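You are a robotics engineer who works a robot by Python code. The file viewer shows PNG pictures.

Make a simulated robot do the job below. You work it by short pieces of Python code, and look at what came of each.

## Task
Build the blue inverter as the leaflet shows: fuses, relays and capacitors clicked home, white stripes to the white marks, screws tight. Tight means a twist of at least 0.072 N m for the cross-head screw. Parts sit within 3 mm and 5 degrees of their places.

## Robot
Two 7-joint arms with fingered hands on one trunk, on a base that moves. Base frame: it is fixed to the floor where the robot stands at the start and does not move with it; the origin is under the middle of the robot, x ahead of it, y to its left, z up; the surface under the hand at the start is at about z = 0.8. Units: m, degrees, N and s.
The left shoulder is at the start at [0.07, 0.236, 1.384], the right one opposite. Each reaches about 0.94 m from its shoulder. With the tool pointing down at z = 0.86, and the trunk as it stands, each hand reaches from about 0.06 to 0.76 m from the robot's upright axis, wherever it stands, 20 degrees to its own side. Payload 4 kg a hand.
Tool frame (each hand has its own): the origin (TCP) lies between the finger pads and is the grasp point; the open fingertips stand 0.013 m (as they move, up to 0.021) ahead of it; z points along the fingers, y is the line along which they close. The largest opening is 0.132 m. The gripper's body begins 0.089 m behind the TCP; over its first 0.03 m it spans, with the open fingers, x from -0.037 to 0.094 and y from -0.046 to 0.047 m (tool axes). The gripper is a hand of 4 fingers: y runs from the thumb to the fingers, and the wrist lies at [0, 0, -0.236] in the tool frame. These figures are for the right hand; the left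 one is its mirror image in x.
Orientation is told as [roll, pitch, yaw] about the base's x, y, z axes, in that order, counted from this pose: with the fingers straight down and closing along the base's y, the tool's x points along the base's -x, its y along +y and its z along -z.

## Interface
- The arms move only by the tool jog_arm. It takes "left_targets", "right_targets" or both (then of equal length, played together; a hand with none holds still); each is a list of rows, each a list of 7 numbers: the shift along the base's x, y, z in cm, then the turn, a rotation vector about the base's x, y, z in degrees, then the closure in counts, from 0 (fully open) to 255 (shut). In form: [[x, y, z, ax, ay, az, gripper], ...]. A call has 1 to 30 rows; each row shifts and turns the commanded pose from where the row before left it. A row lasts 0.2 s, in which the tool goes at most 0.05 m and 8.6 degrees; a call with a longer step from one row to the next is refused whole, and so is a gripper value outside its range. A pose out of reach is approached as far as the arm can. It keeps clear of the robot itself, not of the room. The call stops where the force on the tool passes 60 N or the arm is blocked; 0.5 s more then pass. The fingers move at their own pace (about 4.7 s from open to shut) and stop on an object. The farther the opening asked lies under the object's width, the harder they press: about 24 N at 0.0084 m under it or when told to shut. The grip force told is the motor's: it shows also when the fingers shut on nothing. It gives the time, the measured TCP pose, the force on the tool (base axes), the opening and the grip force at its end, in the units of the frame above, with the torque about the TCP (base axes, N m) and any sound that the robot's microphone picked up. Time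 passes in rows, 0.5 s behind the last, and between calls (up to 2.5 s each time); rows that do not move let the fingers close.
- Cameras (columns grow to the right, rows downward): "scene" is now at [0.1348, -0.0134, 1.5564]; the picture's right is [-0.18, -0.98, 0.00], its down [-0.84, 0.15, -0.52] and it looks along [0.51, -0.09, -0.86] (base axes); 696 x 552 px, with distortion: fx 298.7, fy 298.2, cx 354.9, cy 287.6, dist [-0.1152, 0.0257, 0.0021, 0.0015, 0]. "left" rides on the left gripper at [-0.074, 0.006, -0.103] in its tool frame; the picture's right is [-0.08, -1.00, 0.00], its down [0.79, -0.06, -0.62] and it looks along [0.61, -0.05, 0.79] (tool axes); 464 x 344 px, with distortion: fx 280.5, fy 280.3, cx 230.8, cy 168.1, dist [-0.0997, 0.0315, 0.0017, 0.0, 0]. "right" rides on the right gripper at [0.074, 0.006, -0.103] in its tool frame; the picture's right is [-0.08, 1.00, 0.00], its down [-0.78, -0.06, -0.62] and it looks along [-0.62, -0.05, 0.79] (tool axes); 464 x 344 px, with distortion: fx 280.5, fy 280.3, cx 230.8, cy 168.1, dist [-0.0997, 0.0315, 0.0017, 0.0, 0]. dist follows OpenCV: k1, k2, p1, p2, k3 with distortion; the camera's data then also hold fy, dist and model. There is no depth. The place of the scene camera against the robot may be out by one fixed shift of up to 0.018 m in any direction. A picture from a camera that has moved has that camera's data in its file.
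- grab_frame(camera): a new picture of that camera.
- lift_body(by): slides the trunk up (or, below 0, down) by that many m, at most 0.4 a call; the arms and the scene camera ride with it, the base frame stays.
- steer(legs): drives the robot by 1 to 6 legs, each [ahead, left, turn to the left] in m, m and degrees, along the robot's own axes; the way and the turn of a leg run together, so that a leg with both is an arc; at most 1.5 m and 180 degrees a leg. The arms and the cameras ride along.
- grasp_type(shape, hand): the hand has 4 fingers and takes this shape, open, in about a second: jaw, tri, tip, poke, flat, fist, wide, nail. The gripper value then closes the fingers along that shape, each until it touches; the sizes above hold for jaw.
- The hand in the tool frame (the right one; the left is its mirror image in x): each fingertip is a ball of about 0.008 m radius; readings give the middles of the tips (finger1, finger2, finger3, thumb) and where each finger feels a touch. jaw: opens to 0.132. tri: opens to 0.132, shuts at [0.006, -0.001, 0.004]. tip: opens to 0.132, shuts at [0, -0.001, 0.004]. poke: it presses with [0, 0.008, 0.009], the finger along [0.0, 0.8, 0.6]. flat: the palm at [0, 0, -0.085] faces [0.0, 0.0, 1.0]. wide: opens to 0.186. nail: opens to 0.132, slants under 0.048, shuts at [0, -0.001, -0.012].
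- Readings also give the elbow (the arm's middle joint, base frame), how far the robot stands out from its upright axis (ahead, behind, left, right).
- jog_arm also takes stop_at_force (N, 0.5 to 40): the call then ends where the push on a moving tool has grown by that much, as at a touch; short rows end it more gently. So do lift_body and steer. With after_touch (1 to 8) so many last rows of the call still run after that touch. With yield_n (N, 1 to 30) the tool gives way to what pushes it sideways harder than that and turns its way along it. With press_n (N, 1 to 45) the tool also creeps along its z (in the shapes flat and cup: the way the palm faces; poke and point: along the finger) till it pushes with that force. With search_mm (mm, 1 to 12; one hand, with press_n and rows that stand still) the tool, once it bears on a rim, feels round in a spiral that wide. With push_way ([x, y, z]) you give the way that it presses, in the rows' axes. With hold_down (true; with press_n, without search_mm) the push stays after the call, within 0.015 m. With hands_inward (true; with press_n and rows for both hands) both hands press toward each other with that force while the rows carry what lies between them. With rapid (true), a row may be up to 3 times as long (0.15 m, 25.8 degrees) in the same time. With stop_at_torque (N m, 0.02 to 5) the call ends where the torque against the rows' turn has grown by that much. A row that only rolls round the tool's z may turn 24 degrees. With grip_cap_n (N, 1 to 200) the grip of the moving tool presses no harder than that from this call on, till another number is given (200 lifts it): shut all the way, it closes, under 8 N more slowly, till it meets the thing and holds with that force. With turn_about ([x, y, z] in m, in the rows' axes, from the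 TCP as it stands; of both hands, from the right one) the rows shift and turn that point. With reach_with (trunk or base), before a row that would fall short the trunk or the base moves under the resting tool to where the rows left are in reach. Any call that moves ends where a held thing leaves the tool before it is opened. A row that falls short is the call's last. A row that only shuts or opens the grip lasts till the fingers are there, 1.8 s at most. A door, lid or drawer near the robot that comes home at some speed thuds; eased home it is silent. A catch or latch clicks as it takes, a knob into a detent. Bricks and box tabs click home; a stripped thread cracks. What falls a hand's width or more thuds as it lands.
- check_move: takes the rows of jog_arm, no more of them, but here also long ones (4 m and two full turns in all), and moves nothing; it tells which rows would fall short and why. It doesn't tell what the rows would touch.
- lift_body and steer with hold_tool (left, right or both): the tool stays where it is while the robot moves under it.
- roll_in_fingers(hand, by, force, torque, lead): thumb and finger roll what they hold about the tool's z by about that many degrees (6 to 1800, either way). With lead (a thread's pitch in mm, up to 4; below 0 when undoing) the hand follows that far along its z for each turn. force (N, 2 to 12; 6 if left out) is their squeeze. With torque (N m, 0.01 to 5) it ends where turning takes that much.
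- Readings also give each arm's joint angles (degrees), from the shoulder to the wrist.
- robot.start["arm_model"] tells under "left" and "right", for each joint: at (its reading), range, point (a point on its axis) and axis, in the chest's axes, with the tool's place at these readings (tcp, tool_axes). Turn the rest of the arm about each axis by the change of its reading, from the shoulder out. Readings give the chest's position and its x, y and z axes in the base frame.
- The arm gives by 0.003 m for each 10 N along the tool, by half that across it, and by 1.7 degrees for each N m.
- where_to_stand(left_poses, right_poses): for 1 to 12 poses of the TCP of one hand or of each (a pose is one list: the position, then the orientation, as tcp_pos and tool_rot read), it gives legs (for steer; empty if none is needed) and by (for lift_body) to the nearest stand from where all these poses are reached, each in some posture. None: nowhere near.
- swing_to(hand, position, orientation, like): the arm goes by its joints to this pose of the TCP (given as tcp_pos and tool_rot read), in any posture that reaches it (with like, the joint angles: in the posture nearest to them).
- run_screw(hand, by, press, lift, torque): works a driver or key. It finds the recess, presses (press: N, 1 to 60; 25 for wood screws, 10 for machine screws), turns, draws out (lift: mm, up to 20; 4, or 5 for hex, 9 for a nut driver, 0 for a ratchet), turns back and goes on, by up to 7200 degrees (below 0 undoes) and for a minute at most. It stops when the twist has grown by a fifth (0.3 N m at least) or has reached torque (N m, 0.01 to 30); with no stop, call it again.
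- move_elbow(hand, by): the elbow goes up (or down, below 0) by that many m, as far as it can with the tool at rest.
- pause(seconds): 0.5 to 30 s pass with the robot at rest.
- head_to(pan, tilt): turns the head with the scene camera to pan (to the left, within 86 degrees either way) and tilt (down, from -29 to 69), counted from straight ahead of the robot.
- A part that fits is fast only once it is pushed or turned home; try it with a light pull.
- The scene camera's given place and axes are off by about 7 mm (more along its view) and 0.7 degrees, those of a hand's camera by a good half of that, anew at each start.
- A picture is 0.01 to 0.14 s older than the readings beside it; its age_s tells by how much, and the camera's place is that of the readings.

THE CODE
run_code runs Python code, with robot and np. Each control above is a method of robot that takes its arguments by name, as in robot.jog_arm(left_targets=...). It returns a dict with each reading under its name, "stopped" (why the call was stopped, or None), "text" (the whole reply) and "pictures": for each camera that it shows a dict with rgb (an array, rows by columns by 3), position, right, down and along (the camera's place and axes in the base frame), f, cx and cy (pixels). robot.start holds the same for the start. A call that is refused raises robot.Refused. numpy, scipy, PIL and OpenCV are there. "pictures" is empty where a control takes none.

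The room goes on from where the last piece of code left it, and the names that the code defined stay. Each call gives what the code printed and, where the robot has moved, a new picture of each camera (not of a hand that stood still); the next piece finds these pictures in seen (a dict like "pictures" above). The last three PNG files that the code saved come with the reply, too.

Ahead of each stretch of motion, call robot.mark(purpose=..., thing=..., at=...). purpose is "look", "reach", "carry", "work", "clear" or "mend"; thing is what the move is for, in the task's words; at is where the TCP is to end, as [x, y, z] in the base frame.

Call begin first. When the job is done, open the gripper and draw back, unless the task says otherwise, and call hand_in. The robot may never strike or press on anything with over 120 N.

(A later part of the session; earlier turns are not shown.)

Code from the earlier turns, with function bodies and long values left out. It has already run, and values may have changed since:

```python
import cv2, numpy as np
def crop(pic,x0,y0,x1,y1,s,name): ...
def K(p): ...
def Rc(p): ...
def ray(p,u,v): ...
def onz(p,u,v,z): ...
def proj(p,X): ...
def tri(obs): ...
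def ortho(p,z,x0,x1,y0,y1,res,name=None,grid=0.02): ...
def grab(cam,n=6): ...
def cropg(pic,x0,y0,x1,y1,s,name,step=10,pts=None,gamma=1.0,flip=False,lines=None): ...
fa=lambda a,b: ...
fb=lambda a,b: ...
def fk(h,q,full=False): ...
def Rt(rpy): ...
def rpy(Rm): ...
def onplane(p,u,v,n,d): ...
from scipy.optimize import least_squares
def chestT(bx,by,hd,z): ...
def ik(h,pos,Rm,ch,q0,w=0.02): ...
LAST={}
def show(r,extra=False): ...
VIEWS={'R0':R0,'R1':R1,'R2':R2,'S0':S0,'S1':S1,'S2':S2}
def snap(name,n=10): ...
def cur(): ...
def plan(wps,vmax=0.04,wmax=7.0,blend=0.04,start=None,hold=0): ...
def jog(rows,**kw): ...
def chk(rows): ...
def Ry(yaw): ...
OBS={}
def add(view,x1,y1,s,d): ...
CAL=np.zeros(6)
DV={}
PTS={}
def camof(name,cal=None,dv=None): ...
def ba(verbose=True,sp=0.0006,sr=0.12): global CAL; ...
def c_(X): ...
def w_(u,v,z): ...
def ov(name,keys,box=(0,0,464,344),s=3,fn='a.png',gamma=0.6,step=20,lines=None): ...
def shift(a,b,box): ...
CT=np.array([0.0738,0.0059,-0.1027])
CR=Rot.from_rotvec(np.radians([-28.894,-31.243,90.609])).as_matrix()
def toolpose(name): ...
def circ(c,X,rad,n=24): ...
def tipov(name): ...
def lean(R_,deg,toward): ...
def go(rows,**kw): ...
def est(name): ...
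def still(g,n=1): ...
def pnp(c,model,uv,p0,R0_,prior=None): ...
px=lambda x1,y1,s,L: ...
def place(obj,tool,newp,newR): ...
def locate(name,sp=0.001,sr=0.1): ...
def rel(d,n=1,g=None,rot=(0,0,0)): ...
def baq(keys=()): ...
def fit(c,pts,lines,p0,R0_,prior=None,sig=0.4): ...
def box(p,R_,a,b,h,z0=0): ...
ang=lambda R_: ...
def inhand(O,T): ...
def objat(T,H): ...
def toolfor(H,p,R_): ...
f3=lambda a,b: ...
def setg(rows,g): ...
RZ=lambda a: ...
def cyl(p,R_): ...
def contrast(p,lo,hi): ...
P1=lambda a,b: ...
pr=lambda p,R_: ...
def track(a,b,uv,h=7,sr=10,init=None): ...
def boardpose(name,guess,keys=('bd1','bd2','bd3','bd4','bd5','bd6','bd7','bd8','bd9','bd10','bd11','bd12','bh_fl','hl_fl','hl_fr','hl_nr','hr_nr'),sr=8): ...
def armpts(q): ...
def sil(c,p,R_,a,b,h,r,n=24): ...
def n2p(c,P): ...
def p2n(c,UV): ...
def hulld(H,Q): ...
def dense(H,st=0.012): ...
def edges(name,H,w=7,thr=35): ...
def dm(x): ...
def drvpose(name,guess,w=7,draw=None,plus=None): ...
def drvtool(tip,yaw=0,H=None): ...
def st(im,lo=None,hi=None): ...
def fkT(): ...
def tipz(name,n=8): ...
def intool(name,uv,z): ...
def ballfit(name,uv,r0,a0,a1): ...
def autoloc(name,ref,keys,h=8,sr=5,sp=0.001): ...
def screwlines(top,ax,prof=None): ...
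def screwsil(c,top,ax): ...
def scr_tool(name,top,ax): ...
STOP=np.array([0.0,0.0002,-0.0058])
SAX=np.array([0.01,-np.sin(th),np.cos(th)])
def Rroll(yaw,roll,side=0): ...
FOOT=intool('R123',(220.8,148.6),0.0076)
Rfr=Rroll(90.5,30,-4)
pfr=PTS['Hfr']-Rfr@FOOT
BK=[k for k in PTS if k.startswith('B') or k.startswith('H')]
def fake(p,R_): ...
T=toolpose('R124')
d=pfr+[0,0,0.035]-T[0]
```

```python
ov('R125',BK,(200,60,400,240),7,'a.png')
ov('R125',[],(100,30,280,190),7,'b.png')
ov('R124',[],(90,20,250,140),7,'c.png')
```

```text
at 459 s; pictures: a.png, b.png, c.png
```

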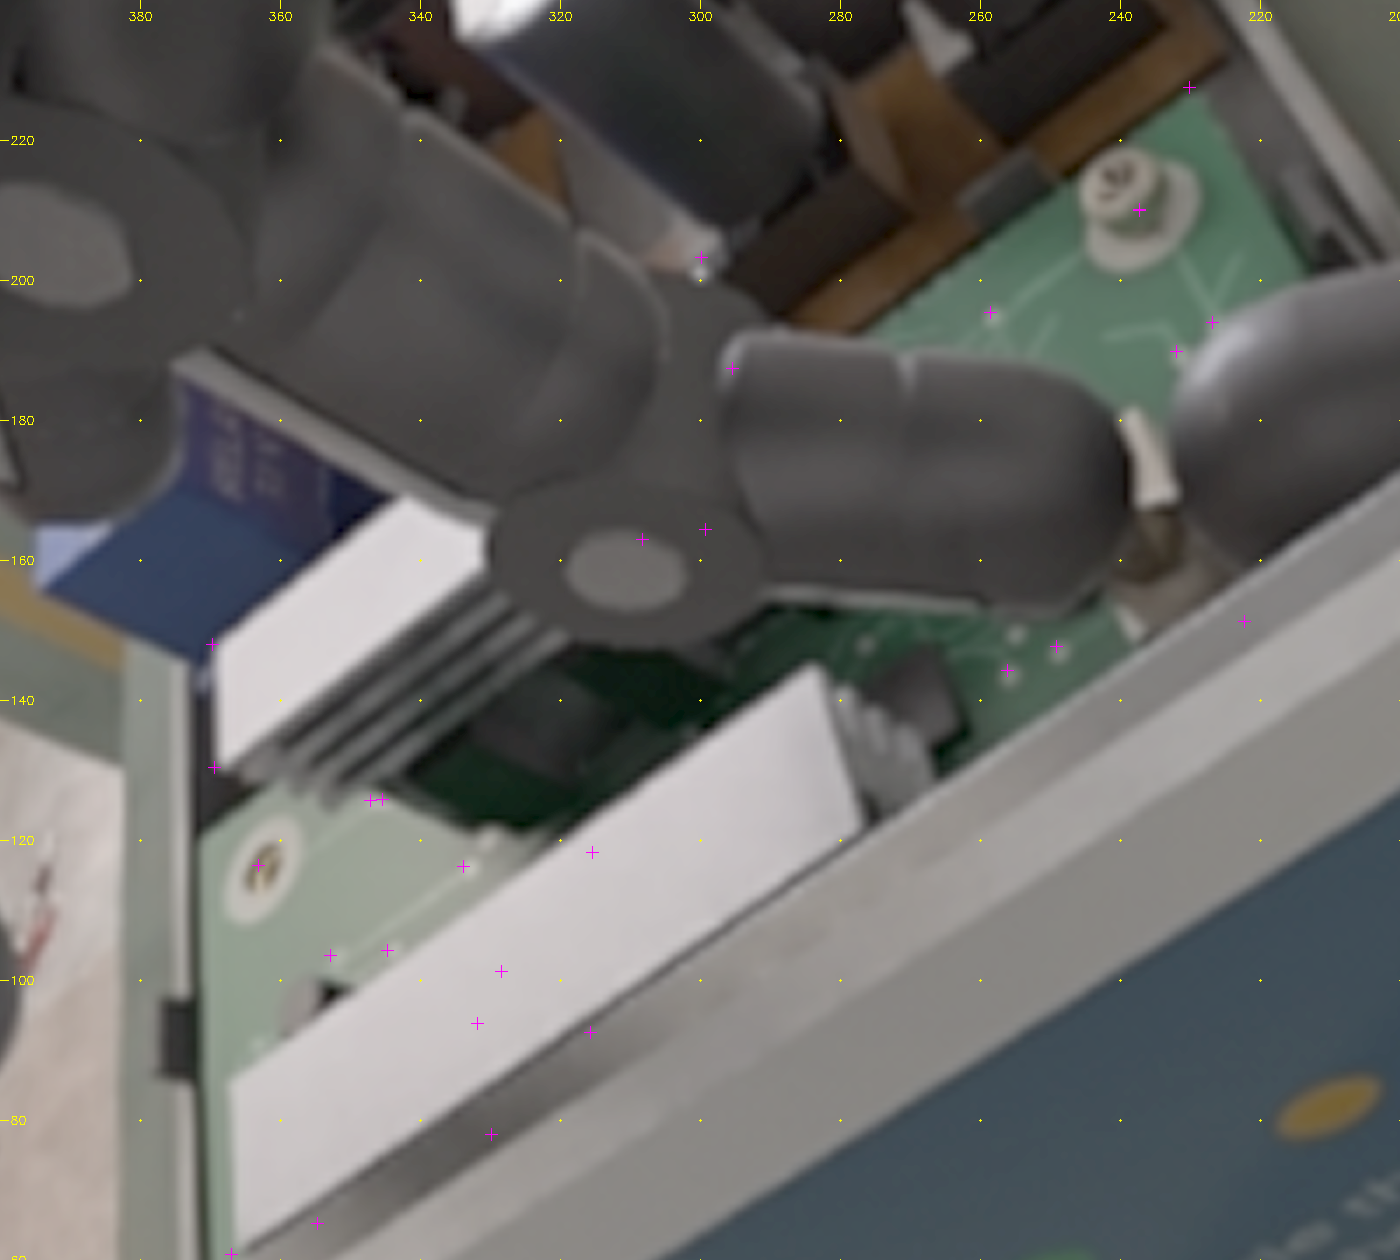

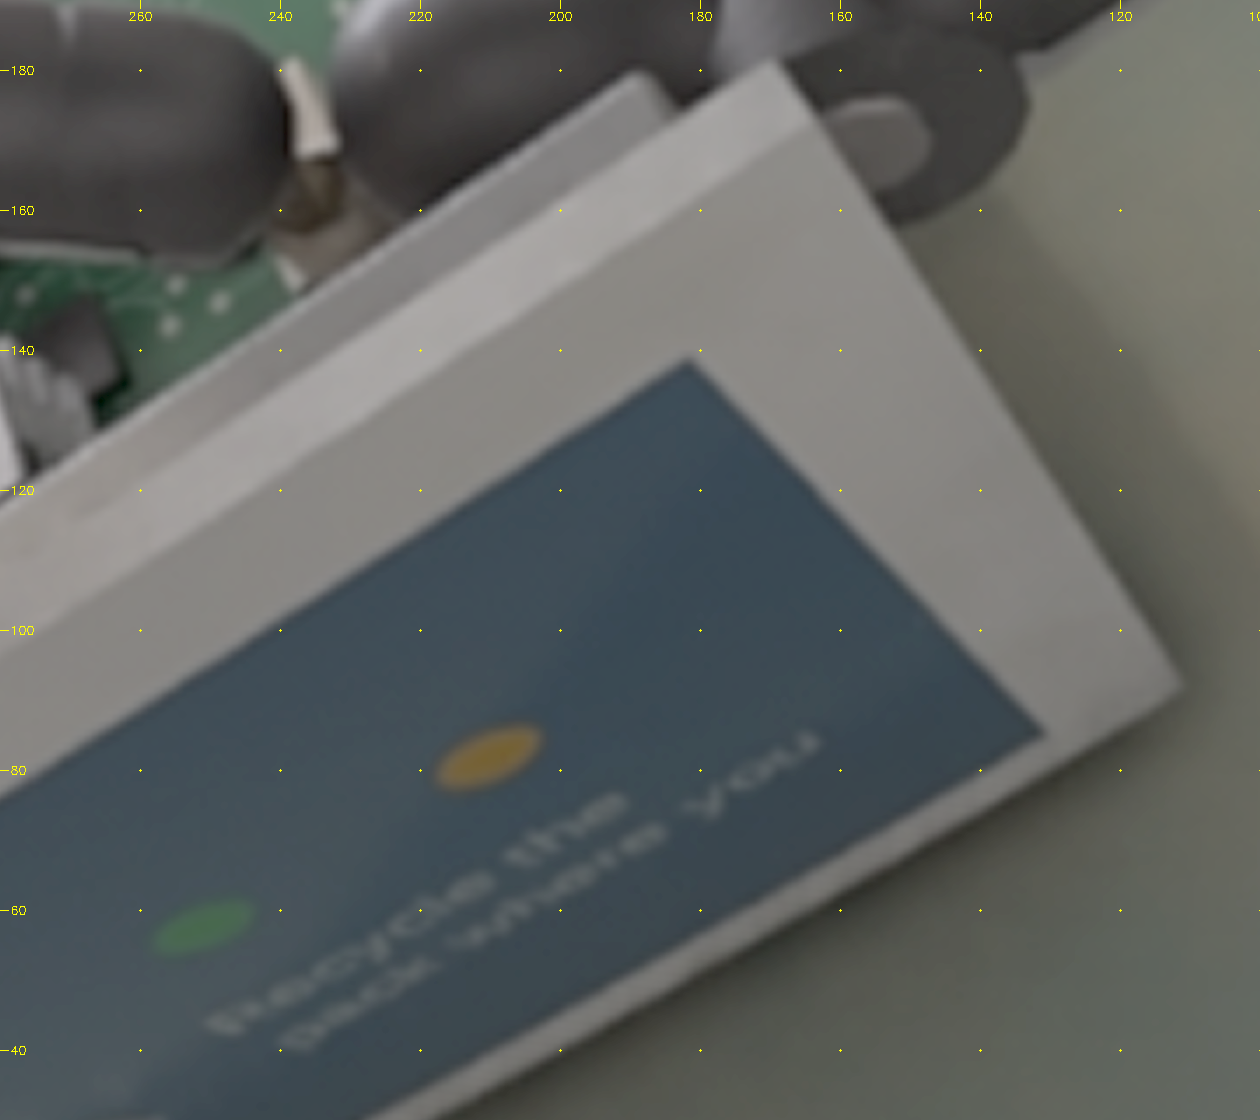

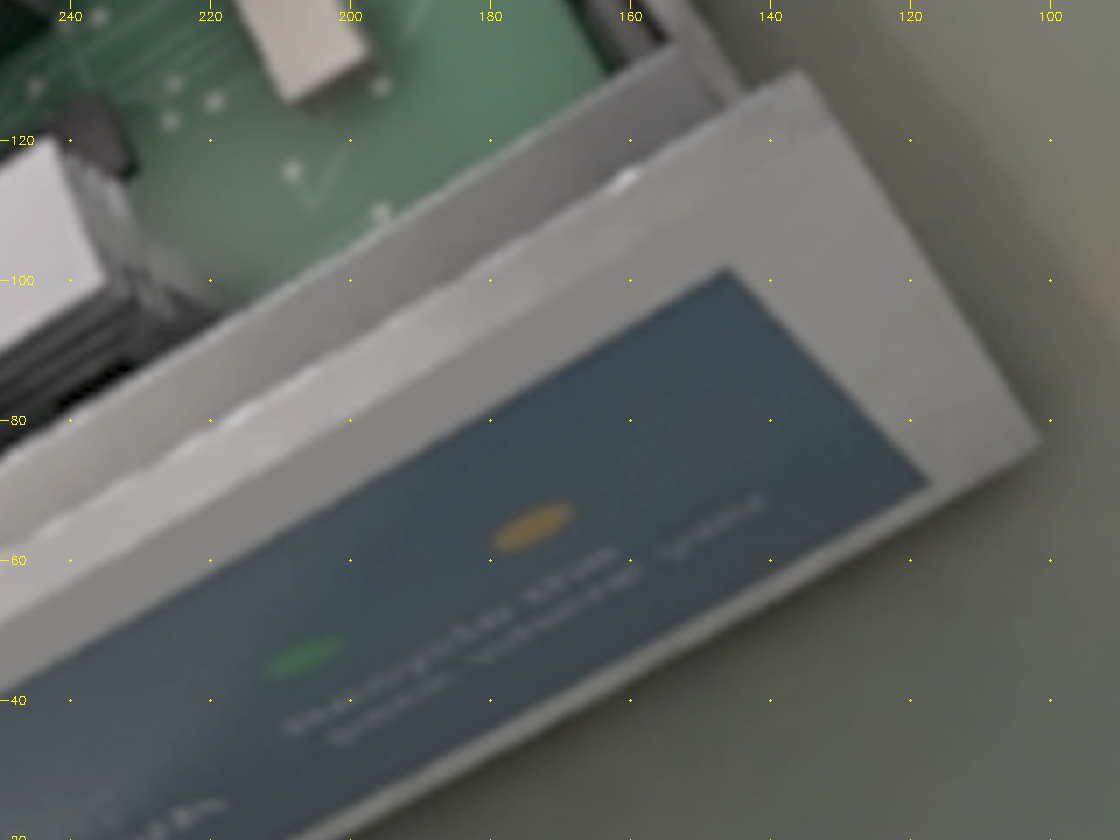

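```python
add('R125',400,240,7,{'Hnl':(262,870),'Bbd11':(335,960),'Bbd9':(470,871),'Bq4':(1010,676),'Bq3':(1060,652),'Bq0':(993,318),'Bhl_nl':(215,646),'Bhl_nr':(218,772),'Bb_fl':(1192,92),'Hfl':(1143,215)})
add('R125',280,190,7,{'W_lt':(689,358),'W_lb':(1047,733),'W_o':(489,758),'W_g':(204,928),'W_ct':(777,58),'W_cb':(1185,685),'W_it':(639,69)})
add('R124',250,140,7,{'W_lt':(727,265),'W_lb':(932,484),'W_o':(532,527),'W_g':(304,657),'W_ct':(803,68),'W_cb':(1042,439),'W_it':(675,41)})
add('R124',350,180,7,{'W_h':(752,417),'W_h2':(229,763)}); add('R125',400,240,7,{'W_h':(818,662),'W_h2':(231,1082)})
def lba(views,pre='W_',extra=None):
    names=sorted({k for v,k in OBS if v in views and k.startswith(pre)}); names=[k for k in names if sum((v,k) in OBS for v in views)>=2]
    X0=[tri([(camof(v),*OBS[(v,k)]) for v in views if (v,k) in OBS])[0] for k in names]; nv=len(views)
    ks={v:[k for vv,k in OBS if vv==v and (k in names or (k in PTS and not k.startswith(pre)))] for v in views}
    def f(x):
        dv=x[:6*nv].reshape(-1,6); D=dict(PTS); D.update(zip(names,x[6*nv:].reshape(-1,3)))
        res=[(dv[:,:3]/0.001).ravel(),(dv[:,3:]/np.radians(0.1)).ravel()]
        for j,v in enumerate(views): res.append(((proj(camof(v,None,dv[j]),[D[k] for k in ks[v]])-np.array([OBS[(v,k)] for k in ks[v]]))/0.3).ravel())
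        if extra: res.append(extra(D))
        return np.concatenate(res)
    s=least_squares(f,np.r_[np.zeros(6*nv),np.ravel(X0)],x_scale=0.001,loss='soft_l1',f_scale=2); C=np.linalg.inv(s.jac.T@s.jac)
    for k,p in zip(names,s.x[6*nv:].reshape(-1,3)): PTS[k]=p; print(k,np.round(c_(p),4))
    for j,v in enumerate(views):
        DV[v]=s.x[6*j:6*j+6]; e=proj(camof(v),[PTS[k] for k in ks[v]])-np.array([OBS[(v,k)] for k in ks[v]])
        T=toolpose(v); a=T[0]-camof(v)['position']; J=np.c_[np.eye(3),-np.cross(np.eye(3),a)*-1]; J=np.c_[np.eye(3),np.cross(np.eye(3),a).T]
        print(v,'rms %.2f'%np.sqrt((e**2).mean()),np.round(DV[v][:3]*1e3,1),np.round(np.degrees(DV[v][3:]),2),'tcp',np.round(c_(T[0]),4),'+-',np.round(np.sqrt(np.diag(J@C[6*j:6*j+6,6*j:6*j+6]@J.T))*1e3,2),[(k,np.round(x,1)) for k,x in zip(ks[v],e) if abs(x).max()>.7])
locate('R125')
def wcon(D):
    g=lambda k:c_(D[k])
    return np.array([g('W_lt')[1]-g('W_lb')[1],g('W_o')[1]-g('W_lt')[1],g('W_g')[1]-g('W_lt')[1],g('W_lt')[0]-g('W_lb')[0],g('W_ct')[0]-g('W_cb')[0],g('W_o')[2]-g('W_g')[2],(g('W_cb')[2]-0.8)/3])/0.0002
lba(['R124','R125'],extra=wcon)
T=toolpose('R125')
print('foot',np.round(c_(T[0]+T[1]@FOOT),4))
for t in LAST['right_fingertips']: print(np.round(c_(T[0]+T[1]@np.array(t)),4))
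# joint discs of the spare finger (face at x=+0.033) and thumb (x=+0.011)
c=camof('R125')
for nm,uv,x in [('f1 dip',(448,100),0.033),('f1 pip',(470,155),0.034),('th ip',(156,169),0.011),('th mp',(76,221),0.013),('f2 dip',(310,158),0.010),('f2 pip',(392,205),0.011)]:
    X=onplane(c,*uv,T[1][:,0],T[1][:,0]@T[0]+x); print(nm,np.round(T[1].T@(X-T[0]),4),'at the end',np.round(c_(X-[0,0,T[0][2]-0.8305]),4))
```

```text
R125 located [-0.   0.3  0.5] [0.02 0.02 0.  ] rms 0.16 vs tcp reading [0.5 0.4 1.9]
W_cb [ 0.5867 -0.5976  0.8001]
W_ct [ 0.5867 -0.5959  0.9009]
W_g [ 0.5318 -0.6003  0.8667]
W_h [ 0.5257 -0.5443  0.8611]
W_h2 [ 0.4571 -0.5444  0.8608]
W_it [ 0.5811 -0.586   0.8928]
W_lb [ 0.5763 -0.6003  0.8178]
W_lt [ 0.5762 -0.6003  0.8921]
W_o [ 0.5521 -0.6003  0.8667]
R124 rms 0.16 [-0.8  0.5  0.1] [0.09 0.07 0.06] tcp [ 0.5561 -0.5657  0.9151] +- [0.18 0.2  0.28] []
R125 rms 0.15 [0.2 0.2 0.6] [0.01 0.04 0.01] tcp [ 0.5562 -0.5652  0.8717] +- [0.15 0.17 0.22] []
foot [ 0.5586 -0.5664  0.8614]
[ 0.4849 -0.5676  0.9077]
[ 0.5549 -0.5643  0.8848]
[ 0.4951 -0.5226  0.9054]
[ 0.5717 -0.5683  0.8775]
f1 dip [ 0.033   0.072  -0.0205] at the end [ 0.498  -0.5799  0.8861]
f1 pip [ 0.034   0.0575 -0.0516] at the end [ 0.5252 -0.5869  0.906 ]
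th ip [ 0.011  -0.0305 -0.0197] at the end [ 0.5884 -0.5851  0.8332]
th mp [ 0.013  -0.0505 -0.0464] at the end [ 0.6176 -0.5941  0.8466]
f2 dip [ 0.01    0.0284 -0.0176] at the end [ 0.5387 -0.5688  0.8604]
f2 pip [ 0.011   0.0476 -0.0451] at the end [ 0.5361 -0.5668  0.8938]
at 459 s; pictures: none, as the robot has not moved
```

```python
T=toolpose('R125')
d=PTS['Hfr']+[0,0,0.003]-(T[0]+T[1]@FOOT); print(d)
r=jog(rel(d*[1,1,0.75],6)+rel(d*[0,0,0.25],4),stop_at_force=2.2)
snap('R126'); WK=[k for k in PTS if k.startswith('W_')]; ov('R126',BK+WK,s=3,fn='a.png')
```

```text
[ 0.0006 -0.0003 -0.0315]
t 460.9 stop None | tcp [0.6879, -0.3969, 0.8555] [29.7, 3.6, 90.5] F [0.6, 0.0, -0.2] T [0.02, -0.02, 0.0] open 0.0014 gf 5.8
   q [-66.2, 105.0, -45.4, 38.9, 9.3, 79.7, -28.8] elbow [0.5654, -0.1661, 1.2202] v -0.304 chest [0.0598, 0.1447, 1.2111]
   >> right_touch: [-, [0.0007, 0.0027, -0.0035], -, [0.0022, -0.0053, -0.0084]]
   >> right hand out of reach, approached as far as the arm can: row 5 (row 5: joint 1 at its end (1 is at the shoulder); short by 0.004 m and 0.0 degrees)
   >> right joints allow a turn about the tool's z of: [210.0, -150.0]
   >> stops so far: 1
at 461 s; pictures: scene, right, a.png
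```

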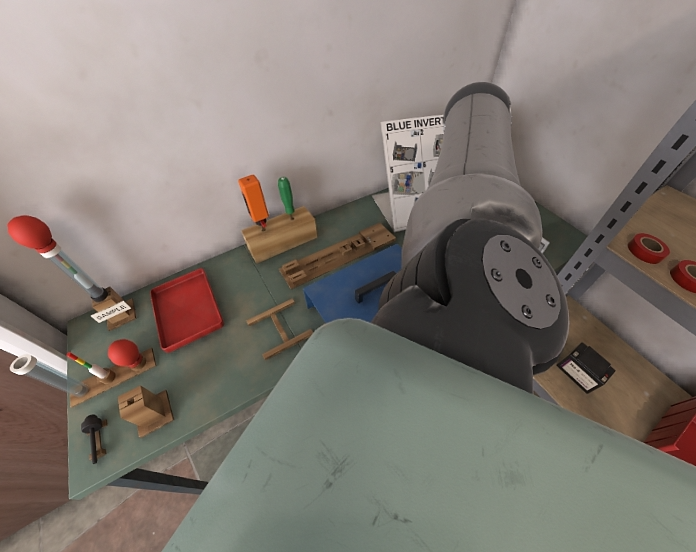

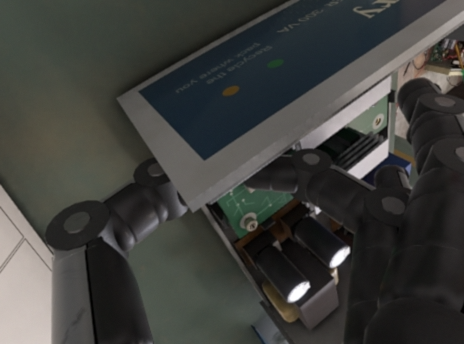

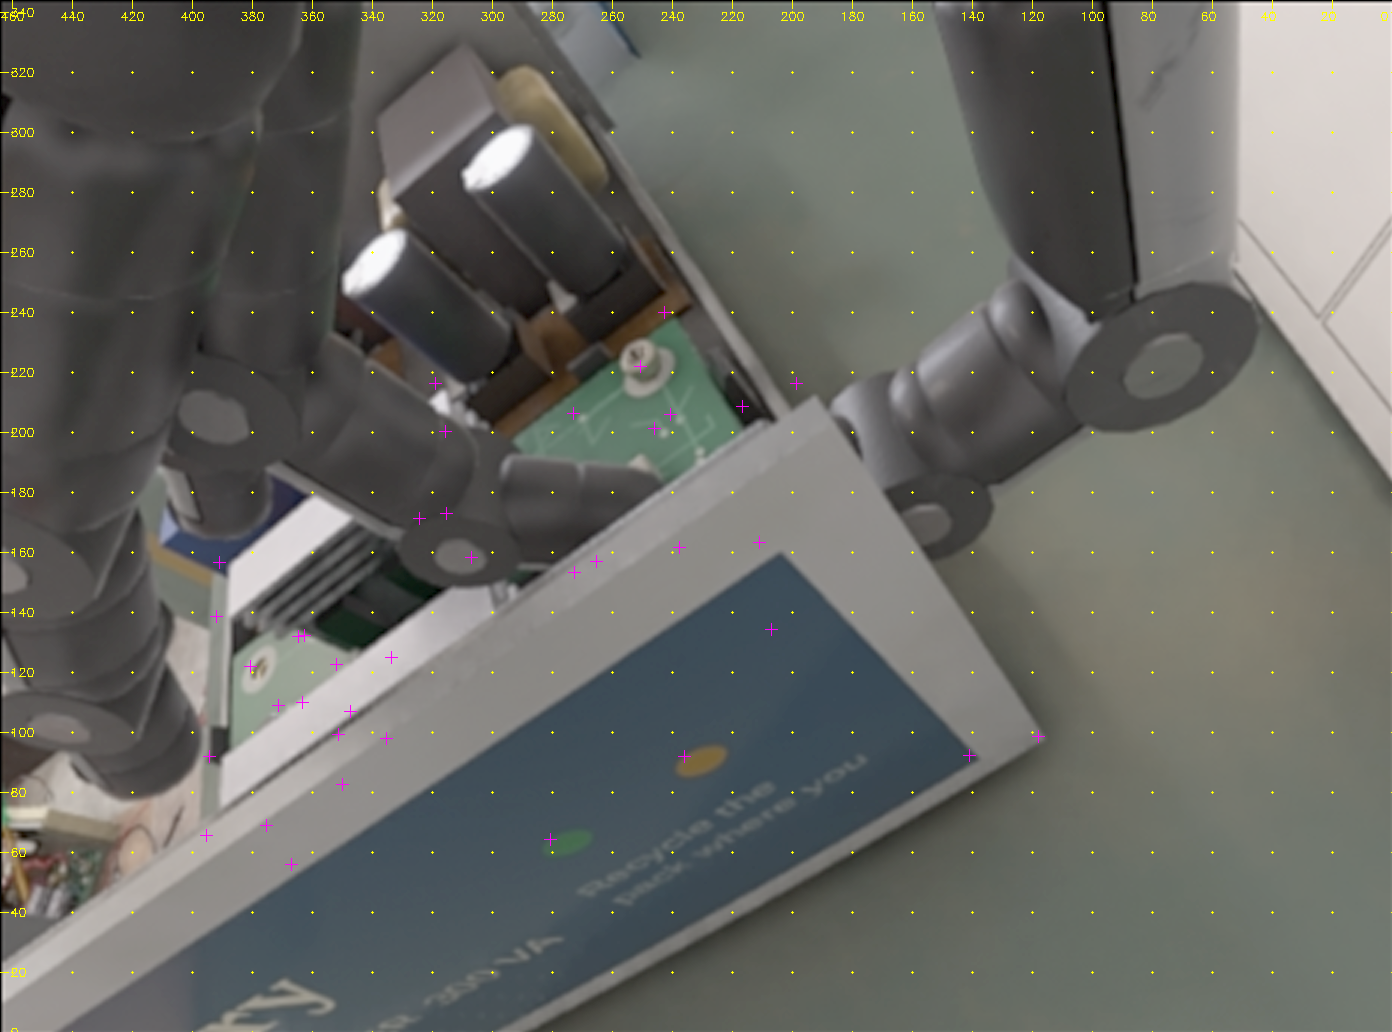

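```python
print(LAST['text'])
for dz in [-0.003,-0.01,-0.026]:
    print(dz,robot.check_move(right_targets=rel([0,0,dz],4))['text'])
print([(j['range']) for j in robot.start['arm_model']['right']['joints']] if 'joints' in robot.start['arm_model']['right'] else robot.start['arm_model']['right'])
```

```text
time: 460.9
left_tcp_pos: [0.0255, 0.7697, 0.8923]
left_tool_rot: [0.1, 0.0, 45.0]
left_force: [0.5, -0.3, -0.5]
left_ft_torque: [0.01, 0.0, 0.01]
left_opening: 0.1318
left_grip_force: 0.1
left_shape: jaw
left_fingertips: [[-0.0238, 0.0734, 0.0054], [0.0009, 0.0732, 0.0053], [0.023, 0.0736, 0.005], [-0.0006, -0.0756, 0.0043]]
left_joint angles: [-28.9, 118.0, 7.2, 113.2, -58.2, 13.2, -144.0]
left_elbow: [-0.1977, 0.6527, 1.3421]
right_tcp_pos: [0.6879, -0.3969, 0.8555]
right_tool_rot: [29.7, 3.6, 90.5]
right_force: [0.6, 0.0, -0.2]
right_ft_torque: [0.02, -0.02, 0.0]
right_opening: 0.0014
right_grip_force: 5.8
right_shape: nail
right_fingertips: [[0.0232, 0.0764, 0.0038], [0.0003, 0.0078, -0.0107], [-0.023, 0.0784, 0.004], [-0.0007, -0.0108, -0.0129]]
right_touch: [-, [0.0007, 0.0027, -0.0035], -, [0.0022, -0.0053, -0.0084]]
right_joint angles: [-66.2, 105.0, -45.4, 38.9, 9.3, 79.7, -28.8]
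right_elbow: [0.5654, -0.1661, 1.2202]
right hand out of reach, approached as far as the arm can: row 5 (row 5: joint 1 at its end (1 is at the shoulder); short by 0.004 m and 0.0 degrees)
right joints allow a turn about the tool's z of: [210.0, -150.0]
trunk travel left (down, up): [-0.691, 0.249]
robot x, y, heading: [0.0582, 0.1429, 45.1]
stands out: [0.521, 0.288, 0.621, 0.959]
chest position: [0.0598, 0.1447, 1.2111]
chest axes: [[0.7076, 0.7066, -0.0019], [-0.7066, 0.7076, 0.001], [0.002, 0.0007, 1.0]]
head pan, tilt: [-62.0, 52.0]
stops so far: 1
-0.003 every row is in reach
right fingertips at the last pose, as now bent (base frame): [[0.618, -0.418, 0.888], [0.685, -0.396, 0.866], [0.616, -0.372, 0.886], [0.702, -0.396, 0.858]]
-0.01 right hand would fall short: row 2, 4 (row 2: joint 1 at its end (1 is at the shoulder); short by 0.003 m and 0.0 degrees; another posture of the arm reaches the last pose; with reach_with the robot looks for a place from which the rows are in reach)
right fingertips at the last pose, as now bent (base frame): [[0.618, -0.418, 0.882], [0.685, -0.396, 0.859], [0.616, -0.372, 0.879], [0.702, -0.396, 0.851]]
-0.026 right hand would fall short: row 1, 2, 3, 4 (row 1: joint 1 at its end (1 is at the shoulder); short by 0.005 m and 0.0 degrees; another posture of the arm reaches the last pose; with reach_with the robot looks for a place from which the rows are in reach)
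right fingertips at the last pose, as now bent (base frame): [[0.618, -0.418, 0.866], [0.685, -0.396, 0.843], [0.616, -0.372, 0.863], [0.702, -0.396, 0.835]]
{'at': [-42.21, 138.21, 34.49, 116.95, -57.82, 21.48, 64.38], 'range': [[-66.0, 170.0], [-23.0, 147.0], [-147.0, 147.0], [2.0, 144.0], [-84.0, 84.0], [-115.0, 115.0], [-172.0, 172.0]], 'point': [[0.0659, -0.1631, 0.0004], [0.0659, -0.2364, 0.0003], [0.118, -0.3059, 0.058], [0.2665, -0.4547, 0.184], [0.4454, -0.2772, 0.0576], [0.4716, -0.2897, -0.0153], [0.4719, -0.2896, -0.0703]], 'axis': [[0.0, -1.0, -0.0006], [-0.7427, -0.0004, 0.6697], [0.4993, -0.6668, 0.5533], [-0.0528, 0.614, 0.7875], [0.837, -0.4029, 0.3702], [0.4329, 0.9014, 0.0024], [0.0049, 0.0003, -1.0]], 'slides': [False, False, False, False, False, False, False], 'tcp': [0.4728, -0.2896, -0.2517], 'tool_axes': [[-1.0, 0.0005, -0.0049], [0.0005, 1.0, 0.0003], [0.0049, 0.0003, -1.0]]}
at 461 s; pictures: scene
```

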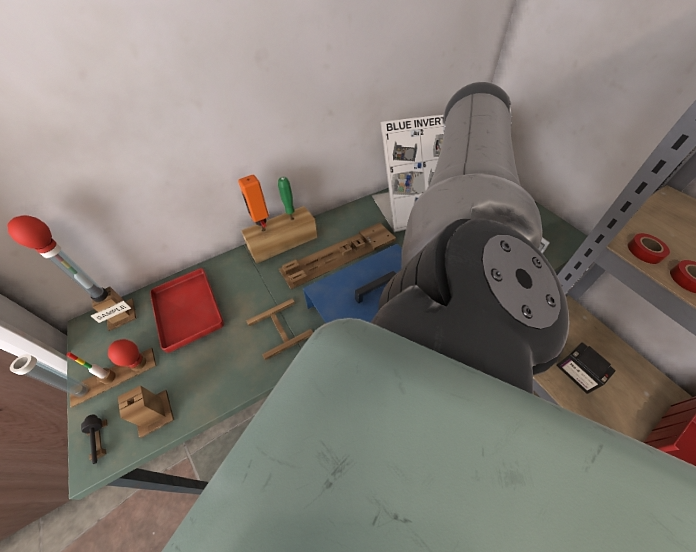

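```python
r=robot.lift_body(by=-0.04,hold_tool='right'); show(r)
snap('R127'); ov('R127',BK+WK,s=3,fn='a.png'); chk(rel([0,0,-0.028],7))
```

```text
t 462.1 stop None | tcp [0.6881, -0.3972, 0.856] [29.6, 3.6, 90.5] F [-0.1, -1.1, -0.4] T [0.02, 0.02, 0.0] open 0.0014 gf 5.7
   q [-51.7, 108.7, -59.2, 43.7, 6.8, 80.4, -32.2] elbow [0.5656, -0.1576, 1.2123] v -0.296 chest [0.0585, 0.1445, 1.1729]
   >> right_touch: [-, [0.0017, 0.0022, -0.0041], -, [0.0021, -0.0047, -0.0081]]
   >> stops so far: 1
7 rows: every row is in reach
right fingertips at the last pose, as now bent (base frame): [[0.618, -0.418, 0.864], [0.685, -0.396, 0.841], [0.617, -0.372, 0.861], [0.703, -0.396, 0.834]]
at 462 s; pictures: scene, left, a.png
```

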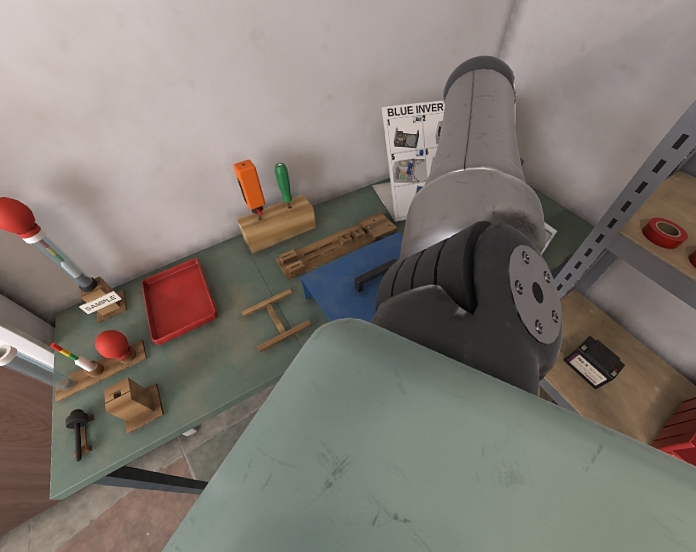

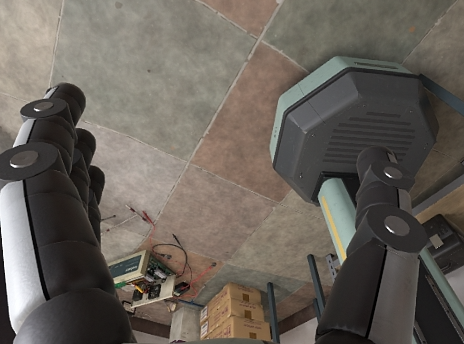

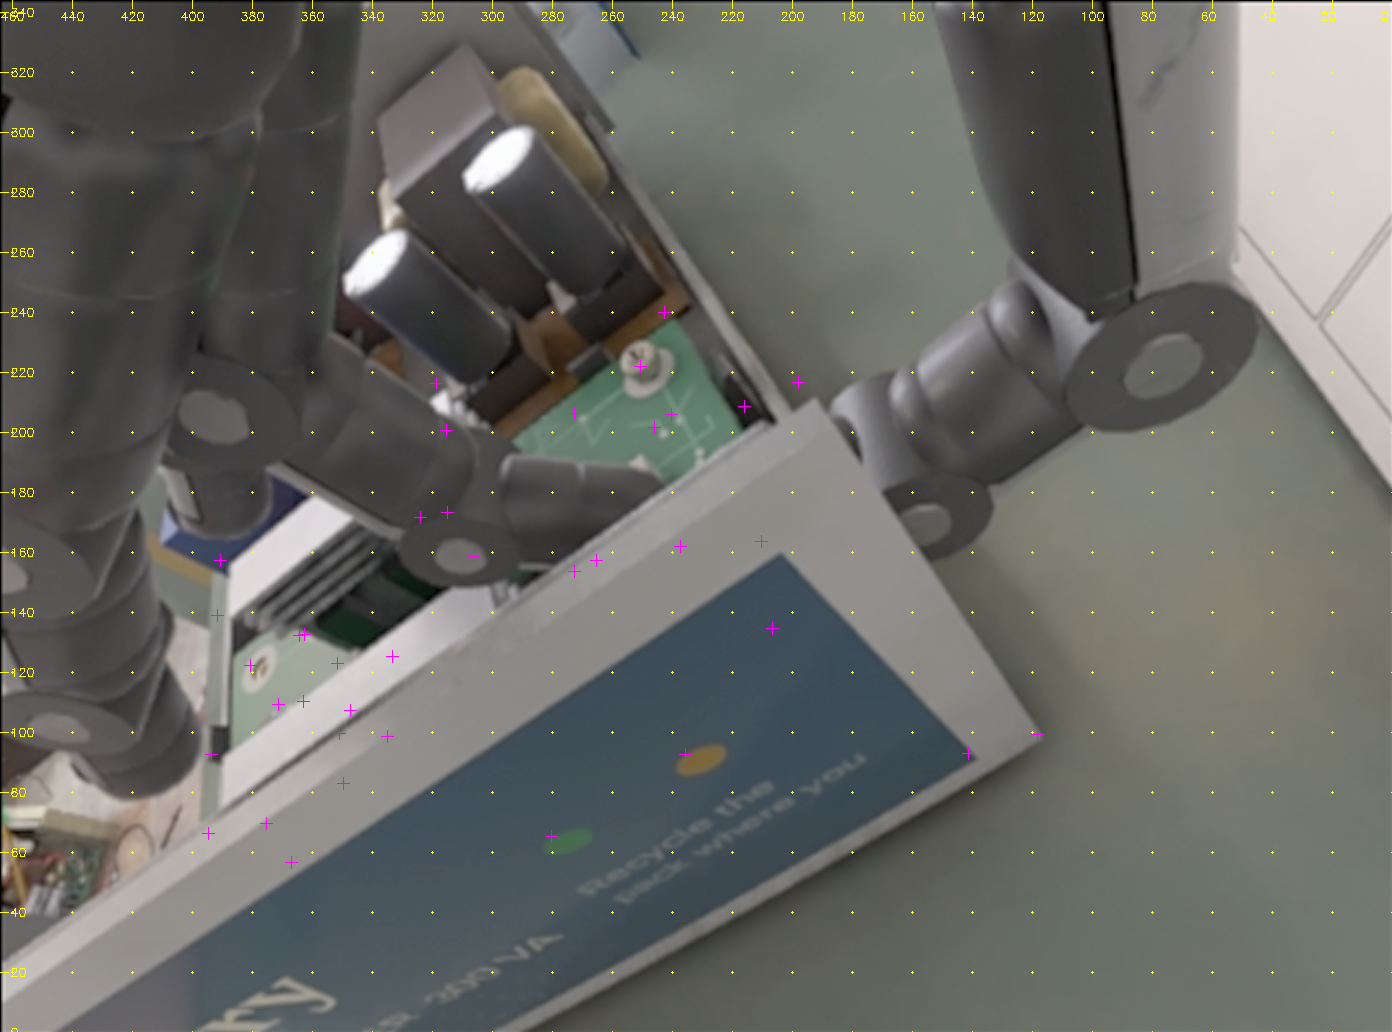

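```python
add('R127',464,344,3,{'W_lt':(781,553),'W_lb':(977,759),'W_o':(701,760),'W_g':(568,841),'W_ct':(816,398),'W_cb':(1043,738),'W_it':(762,421),'Hnl':(259,669),'Bq0':(583,419),'Bq1':(663,433),'Bq2':(680,421)})
locate('R127',sp=0.003)
ov('R127',BK+WK,(200,90,400,250),7,'a.png'); ov('R127',WK,(105,50,295,220),7,'b.png')
```

```text
R127 located [-0.7  0.2  2.5] [ 0.05  0.01 -0.03] rms 0.26 vs tcp reading [-0.4  1.2  0.9]
at 462 s; pictures: a.png, b.png
```

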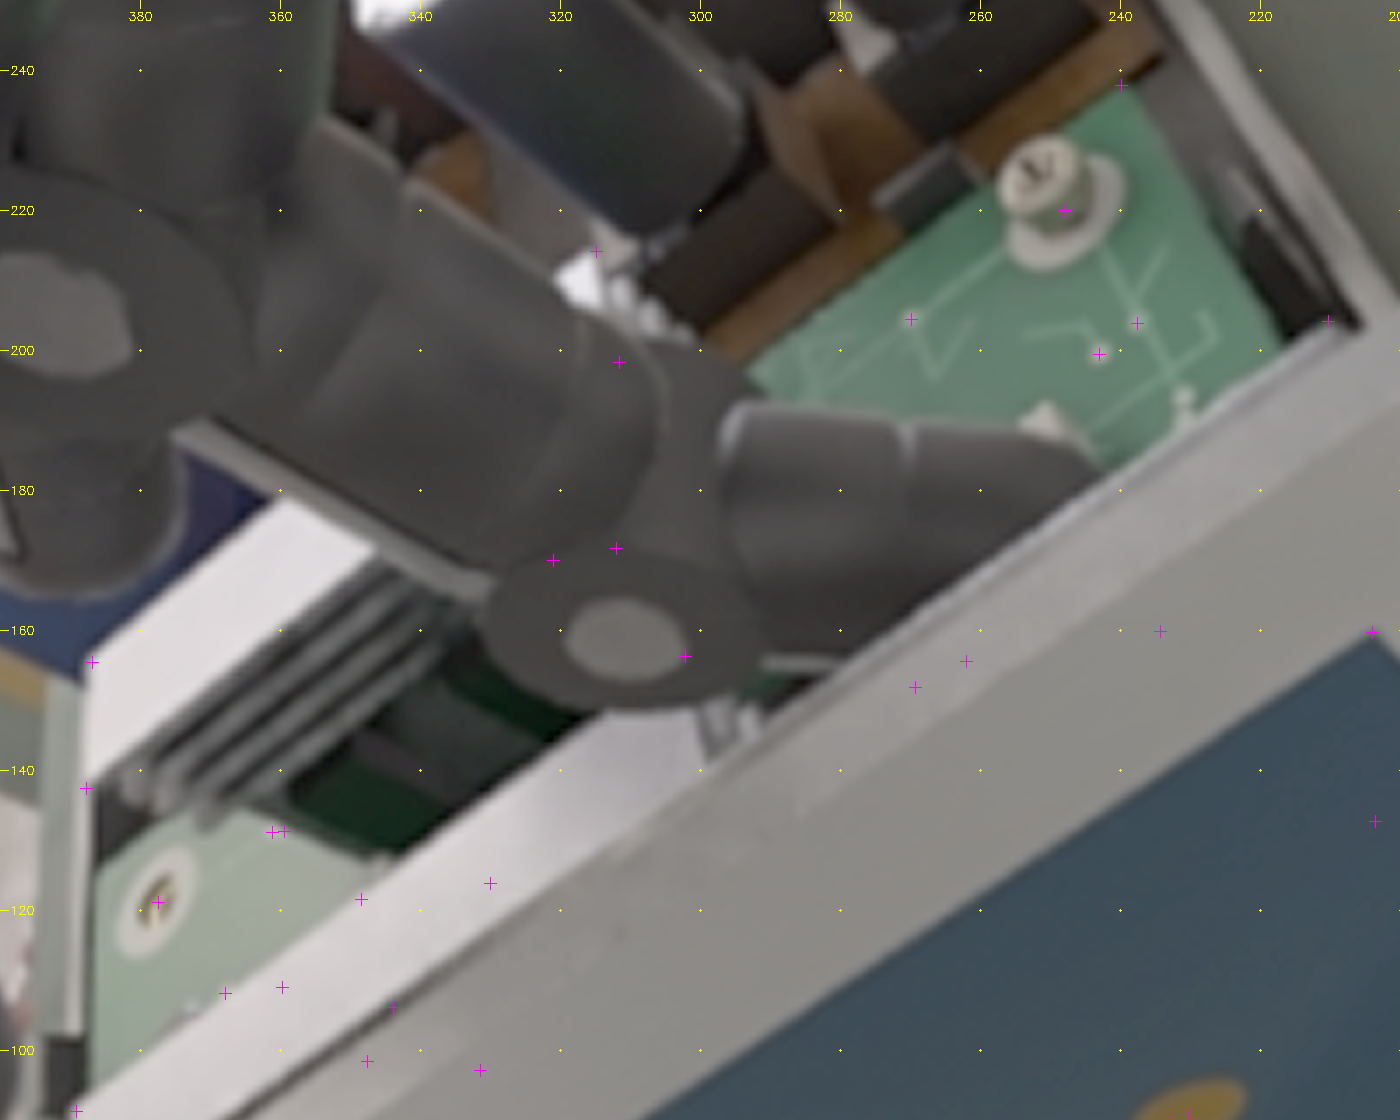

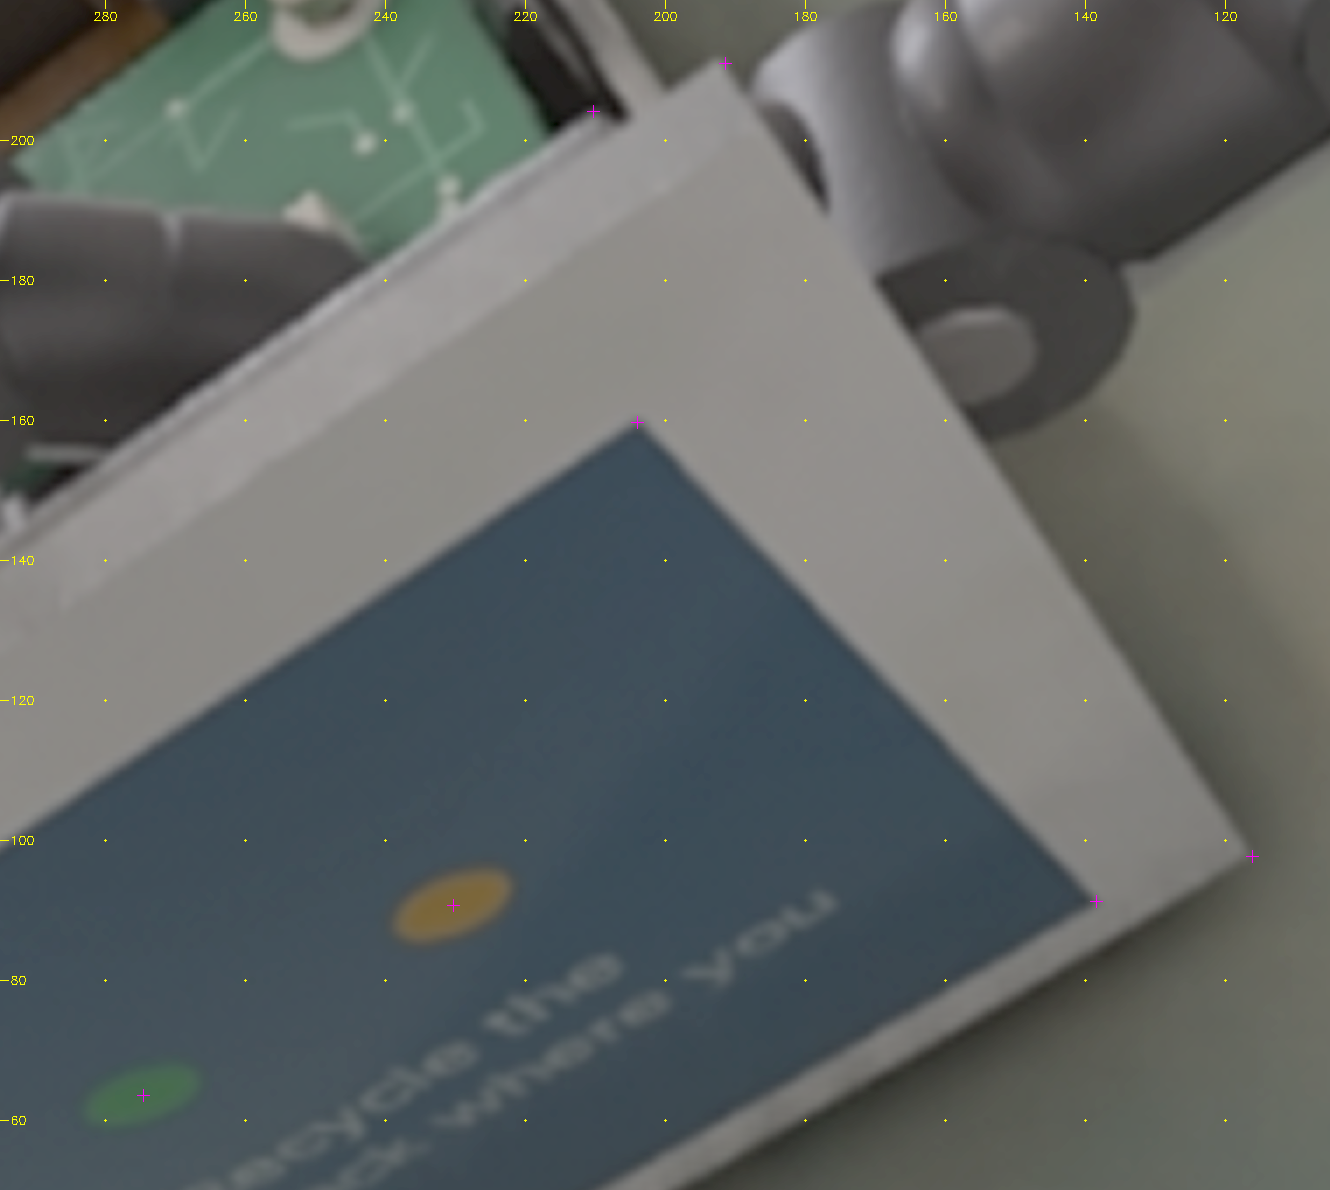

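```python
add('R127',295,220,7,{'W_lt':(637,421),'W_lb':(1096,902),'W_o':(452,905),'W_g':(142,1096),'W_ct':(720,57),'W_cb':(1251,853),'W_it':(594,110),'Bq0':(177,109),'Bq1':(365,143),'Bq2':(403,112)})
add('R127',400,250,7,{'Hnl':(157,902),'Bhl_nl':(88,662),'Bhl_nr':(83,790)})
lba(['R124','R125','R127'],extra=wcon)
T=toolpose('R127'); print('foot',np.round(c_(T[0]+T[1]@FOOT),4))
d=PTS['Hfr']+[0,0,0.0025]-(T[0]+T[1]@FOOT); print(d)
r=go(rel(d*[1,1,0.7],4)+rel(d*[0,0,0.3],3),stop_at_force=2.2)
snap('R128'); ov('R128',BK+WK,s=3,fn='a.png'); ov('R128',WK,(105,60,335,250),6,'b.png')
```

```text
W_cb [ 0.5867 -0.5974  0.8002]
W_ct [ 0.5866 -0.5961  0.9014]
W_g [ 0.5317 -0.6002  0.8665]
W_h [ 0.5257 -0.5442  0.8611]
W_h2 [ 0.4571 -0.5444  0.8607]
W_it [ 0.5811 -0.5858  0.8925]
W_lb [ 0.5762 -0.6002  0.8176]
W_lt [ 0.5762 -0.6002  0.8919]
W_o [ 0.5521 -0.6002  0.8665]
R124 rms 0.18 [-0.8  0.7 -0. ] [0.09 0.08 0.08] tcp [ 0.5561 -0.5656  0.9149] +- [0.16 0.19 0.26] []
R125 rms 0.15 [0.1 0.3 0.5] [0.01 0.04 0.03] tcp [ 0.5561 -0.5651  0.8716] +- [0.13 0.15 0.19] []
R127 rms 0.13 [-0.8  0.4  2.2] [ 0.04  0.04 -0.03] tcp [ 0.5568 -0.5652  0.8566] +- [0.13 0.15 0.2 ] []
foot [ 0.5593 -0.5663  0.8463]
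[ 0.0001 -0.0006 -0.0169]
t 463.8 stop None | tcp [0.687, -0.3982, 0.8381] [29.7, 3.6, 90.5] F [0.0, 0.3, 0.0] T [0.03, 0.0, -0.01] open 0.0014 gf 5.4
   q [-57.2, 106.9, -53.9, 41.7, 7.3, 80.0, -31.3] elbow [0.5662, -0.1587, 1.1987] v -0.297 chest [0.0586, 0.1444, 1.1729]
   >> right_touch: [-, [0.0014, 0.0019, -0.0037], -, [0.0024, -0.0056, -0.0085]]
   >> right joints allow a turn about the tool's z of: [230.0, -170.0]
   >> stops so far: 1
at 464 s; pictures: scene, right, a.png, b.png
```

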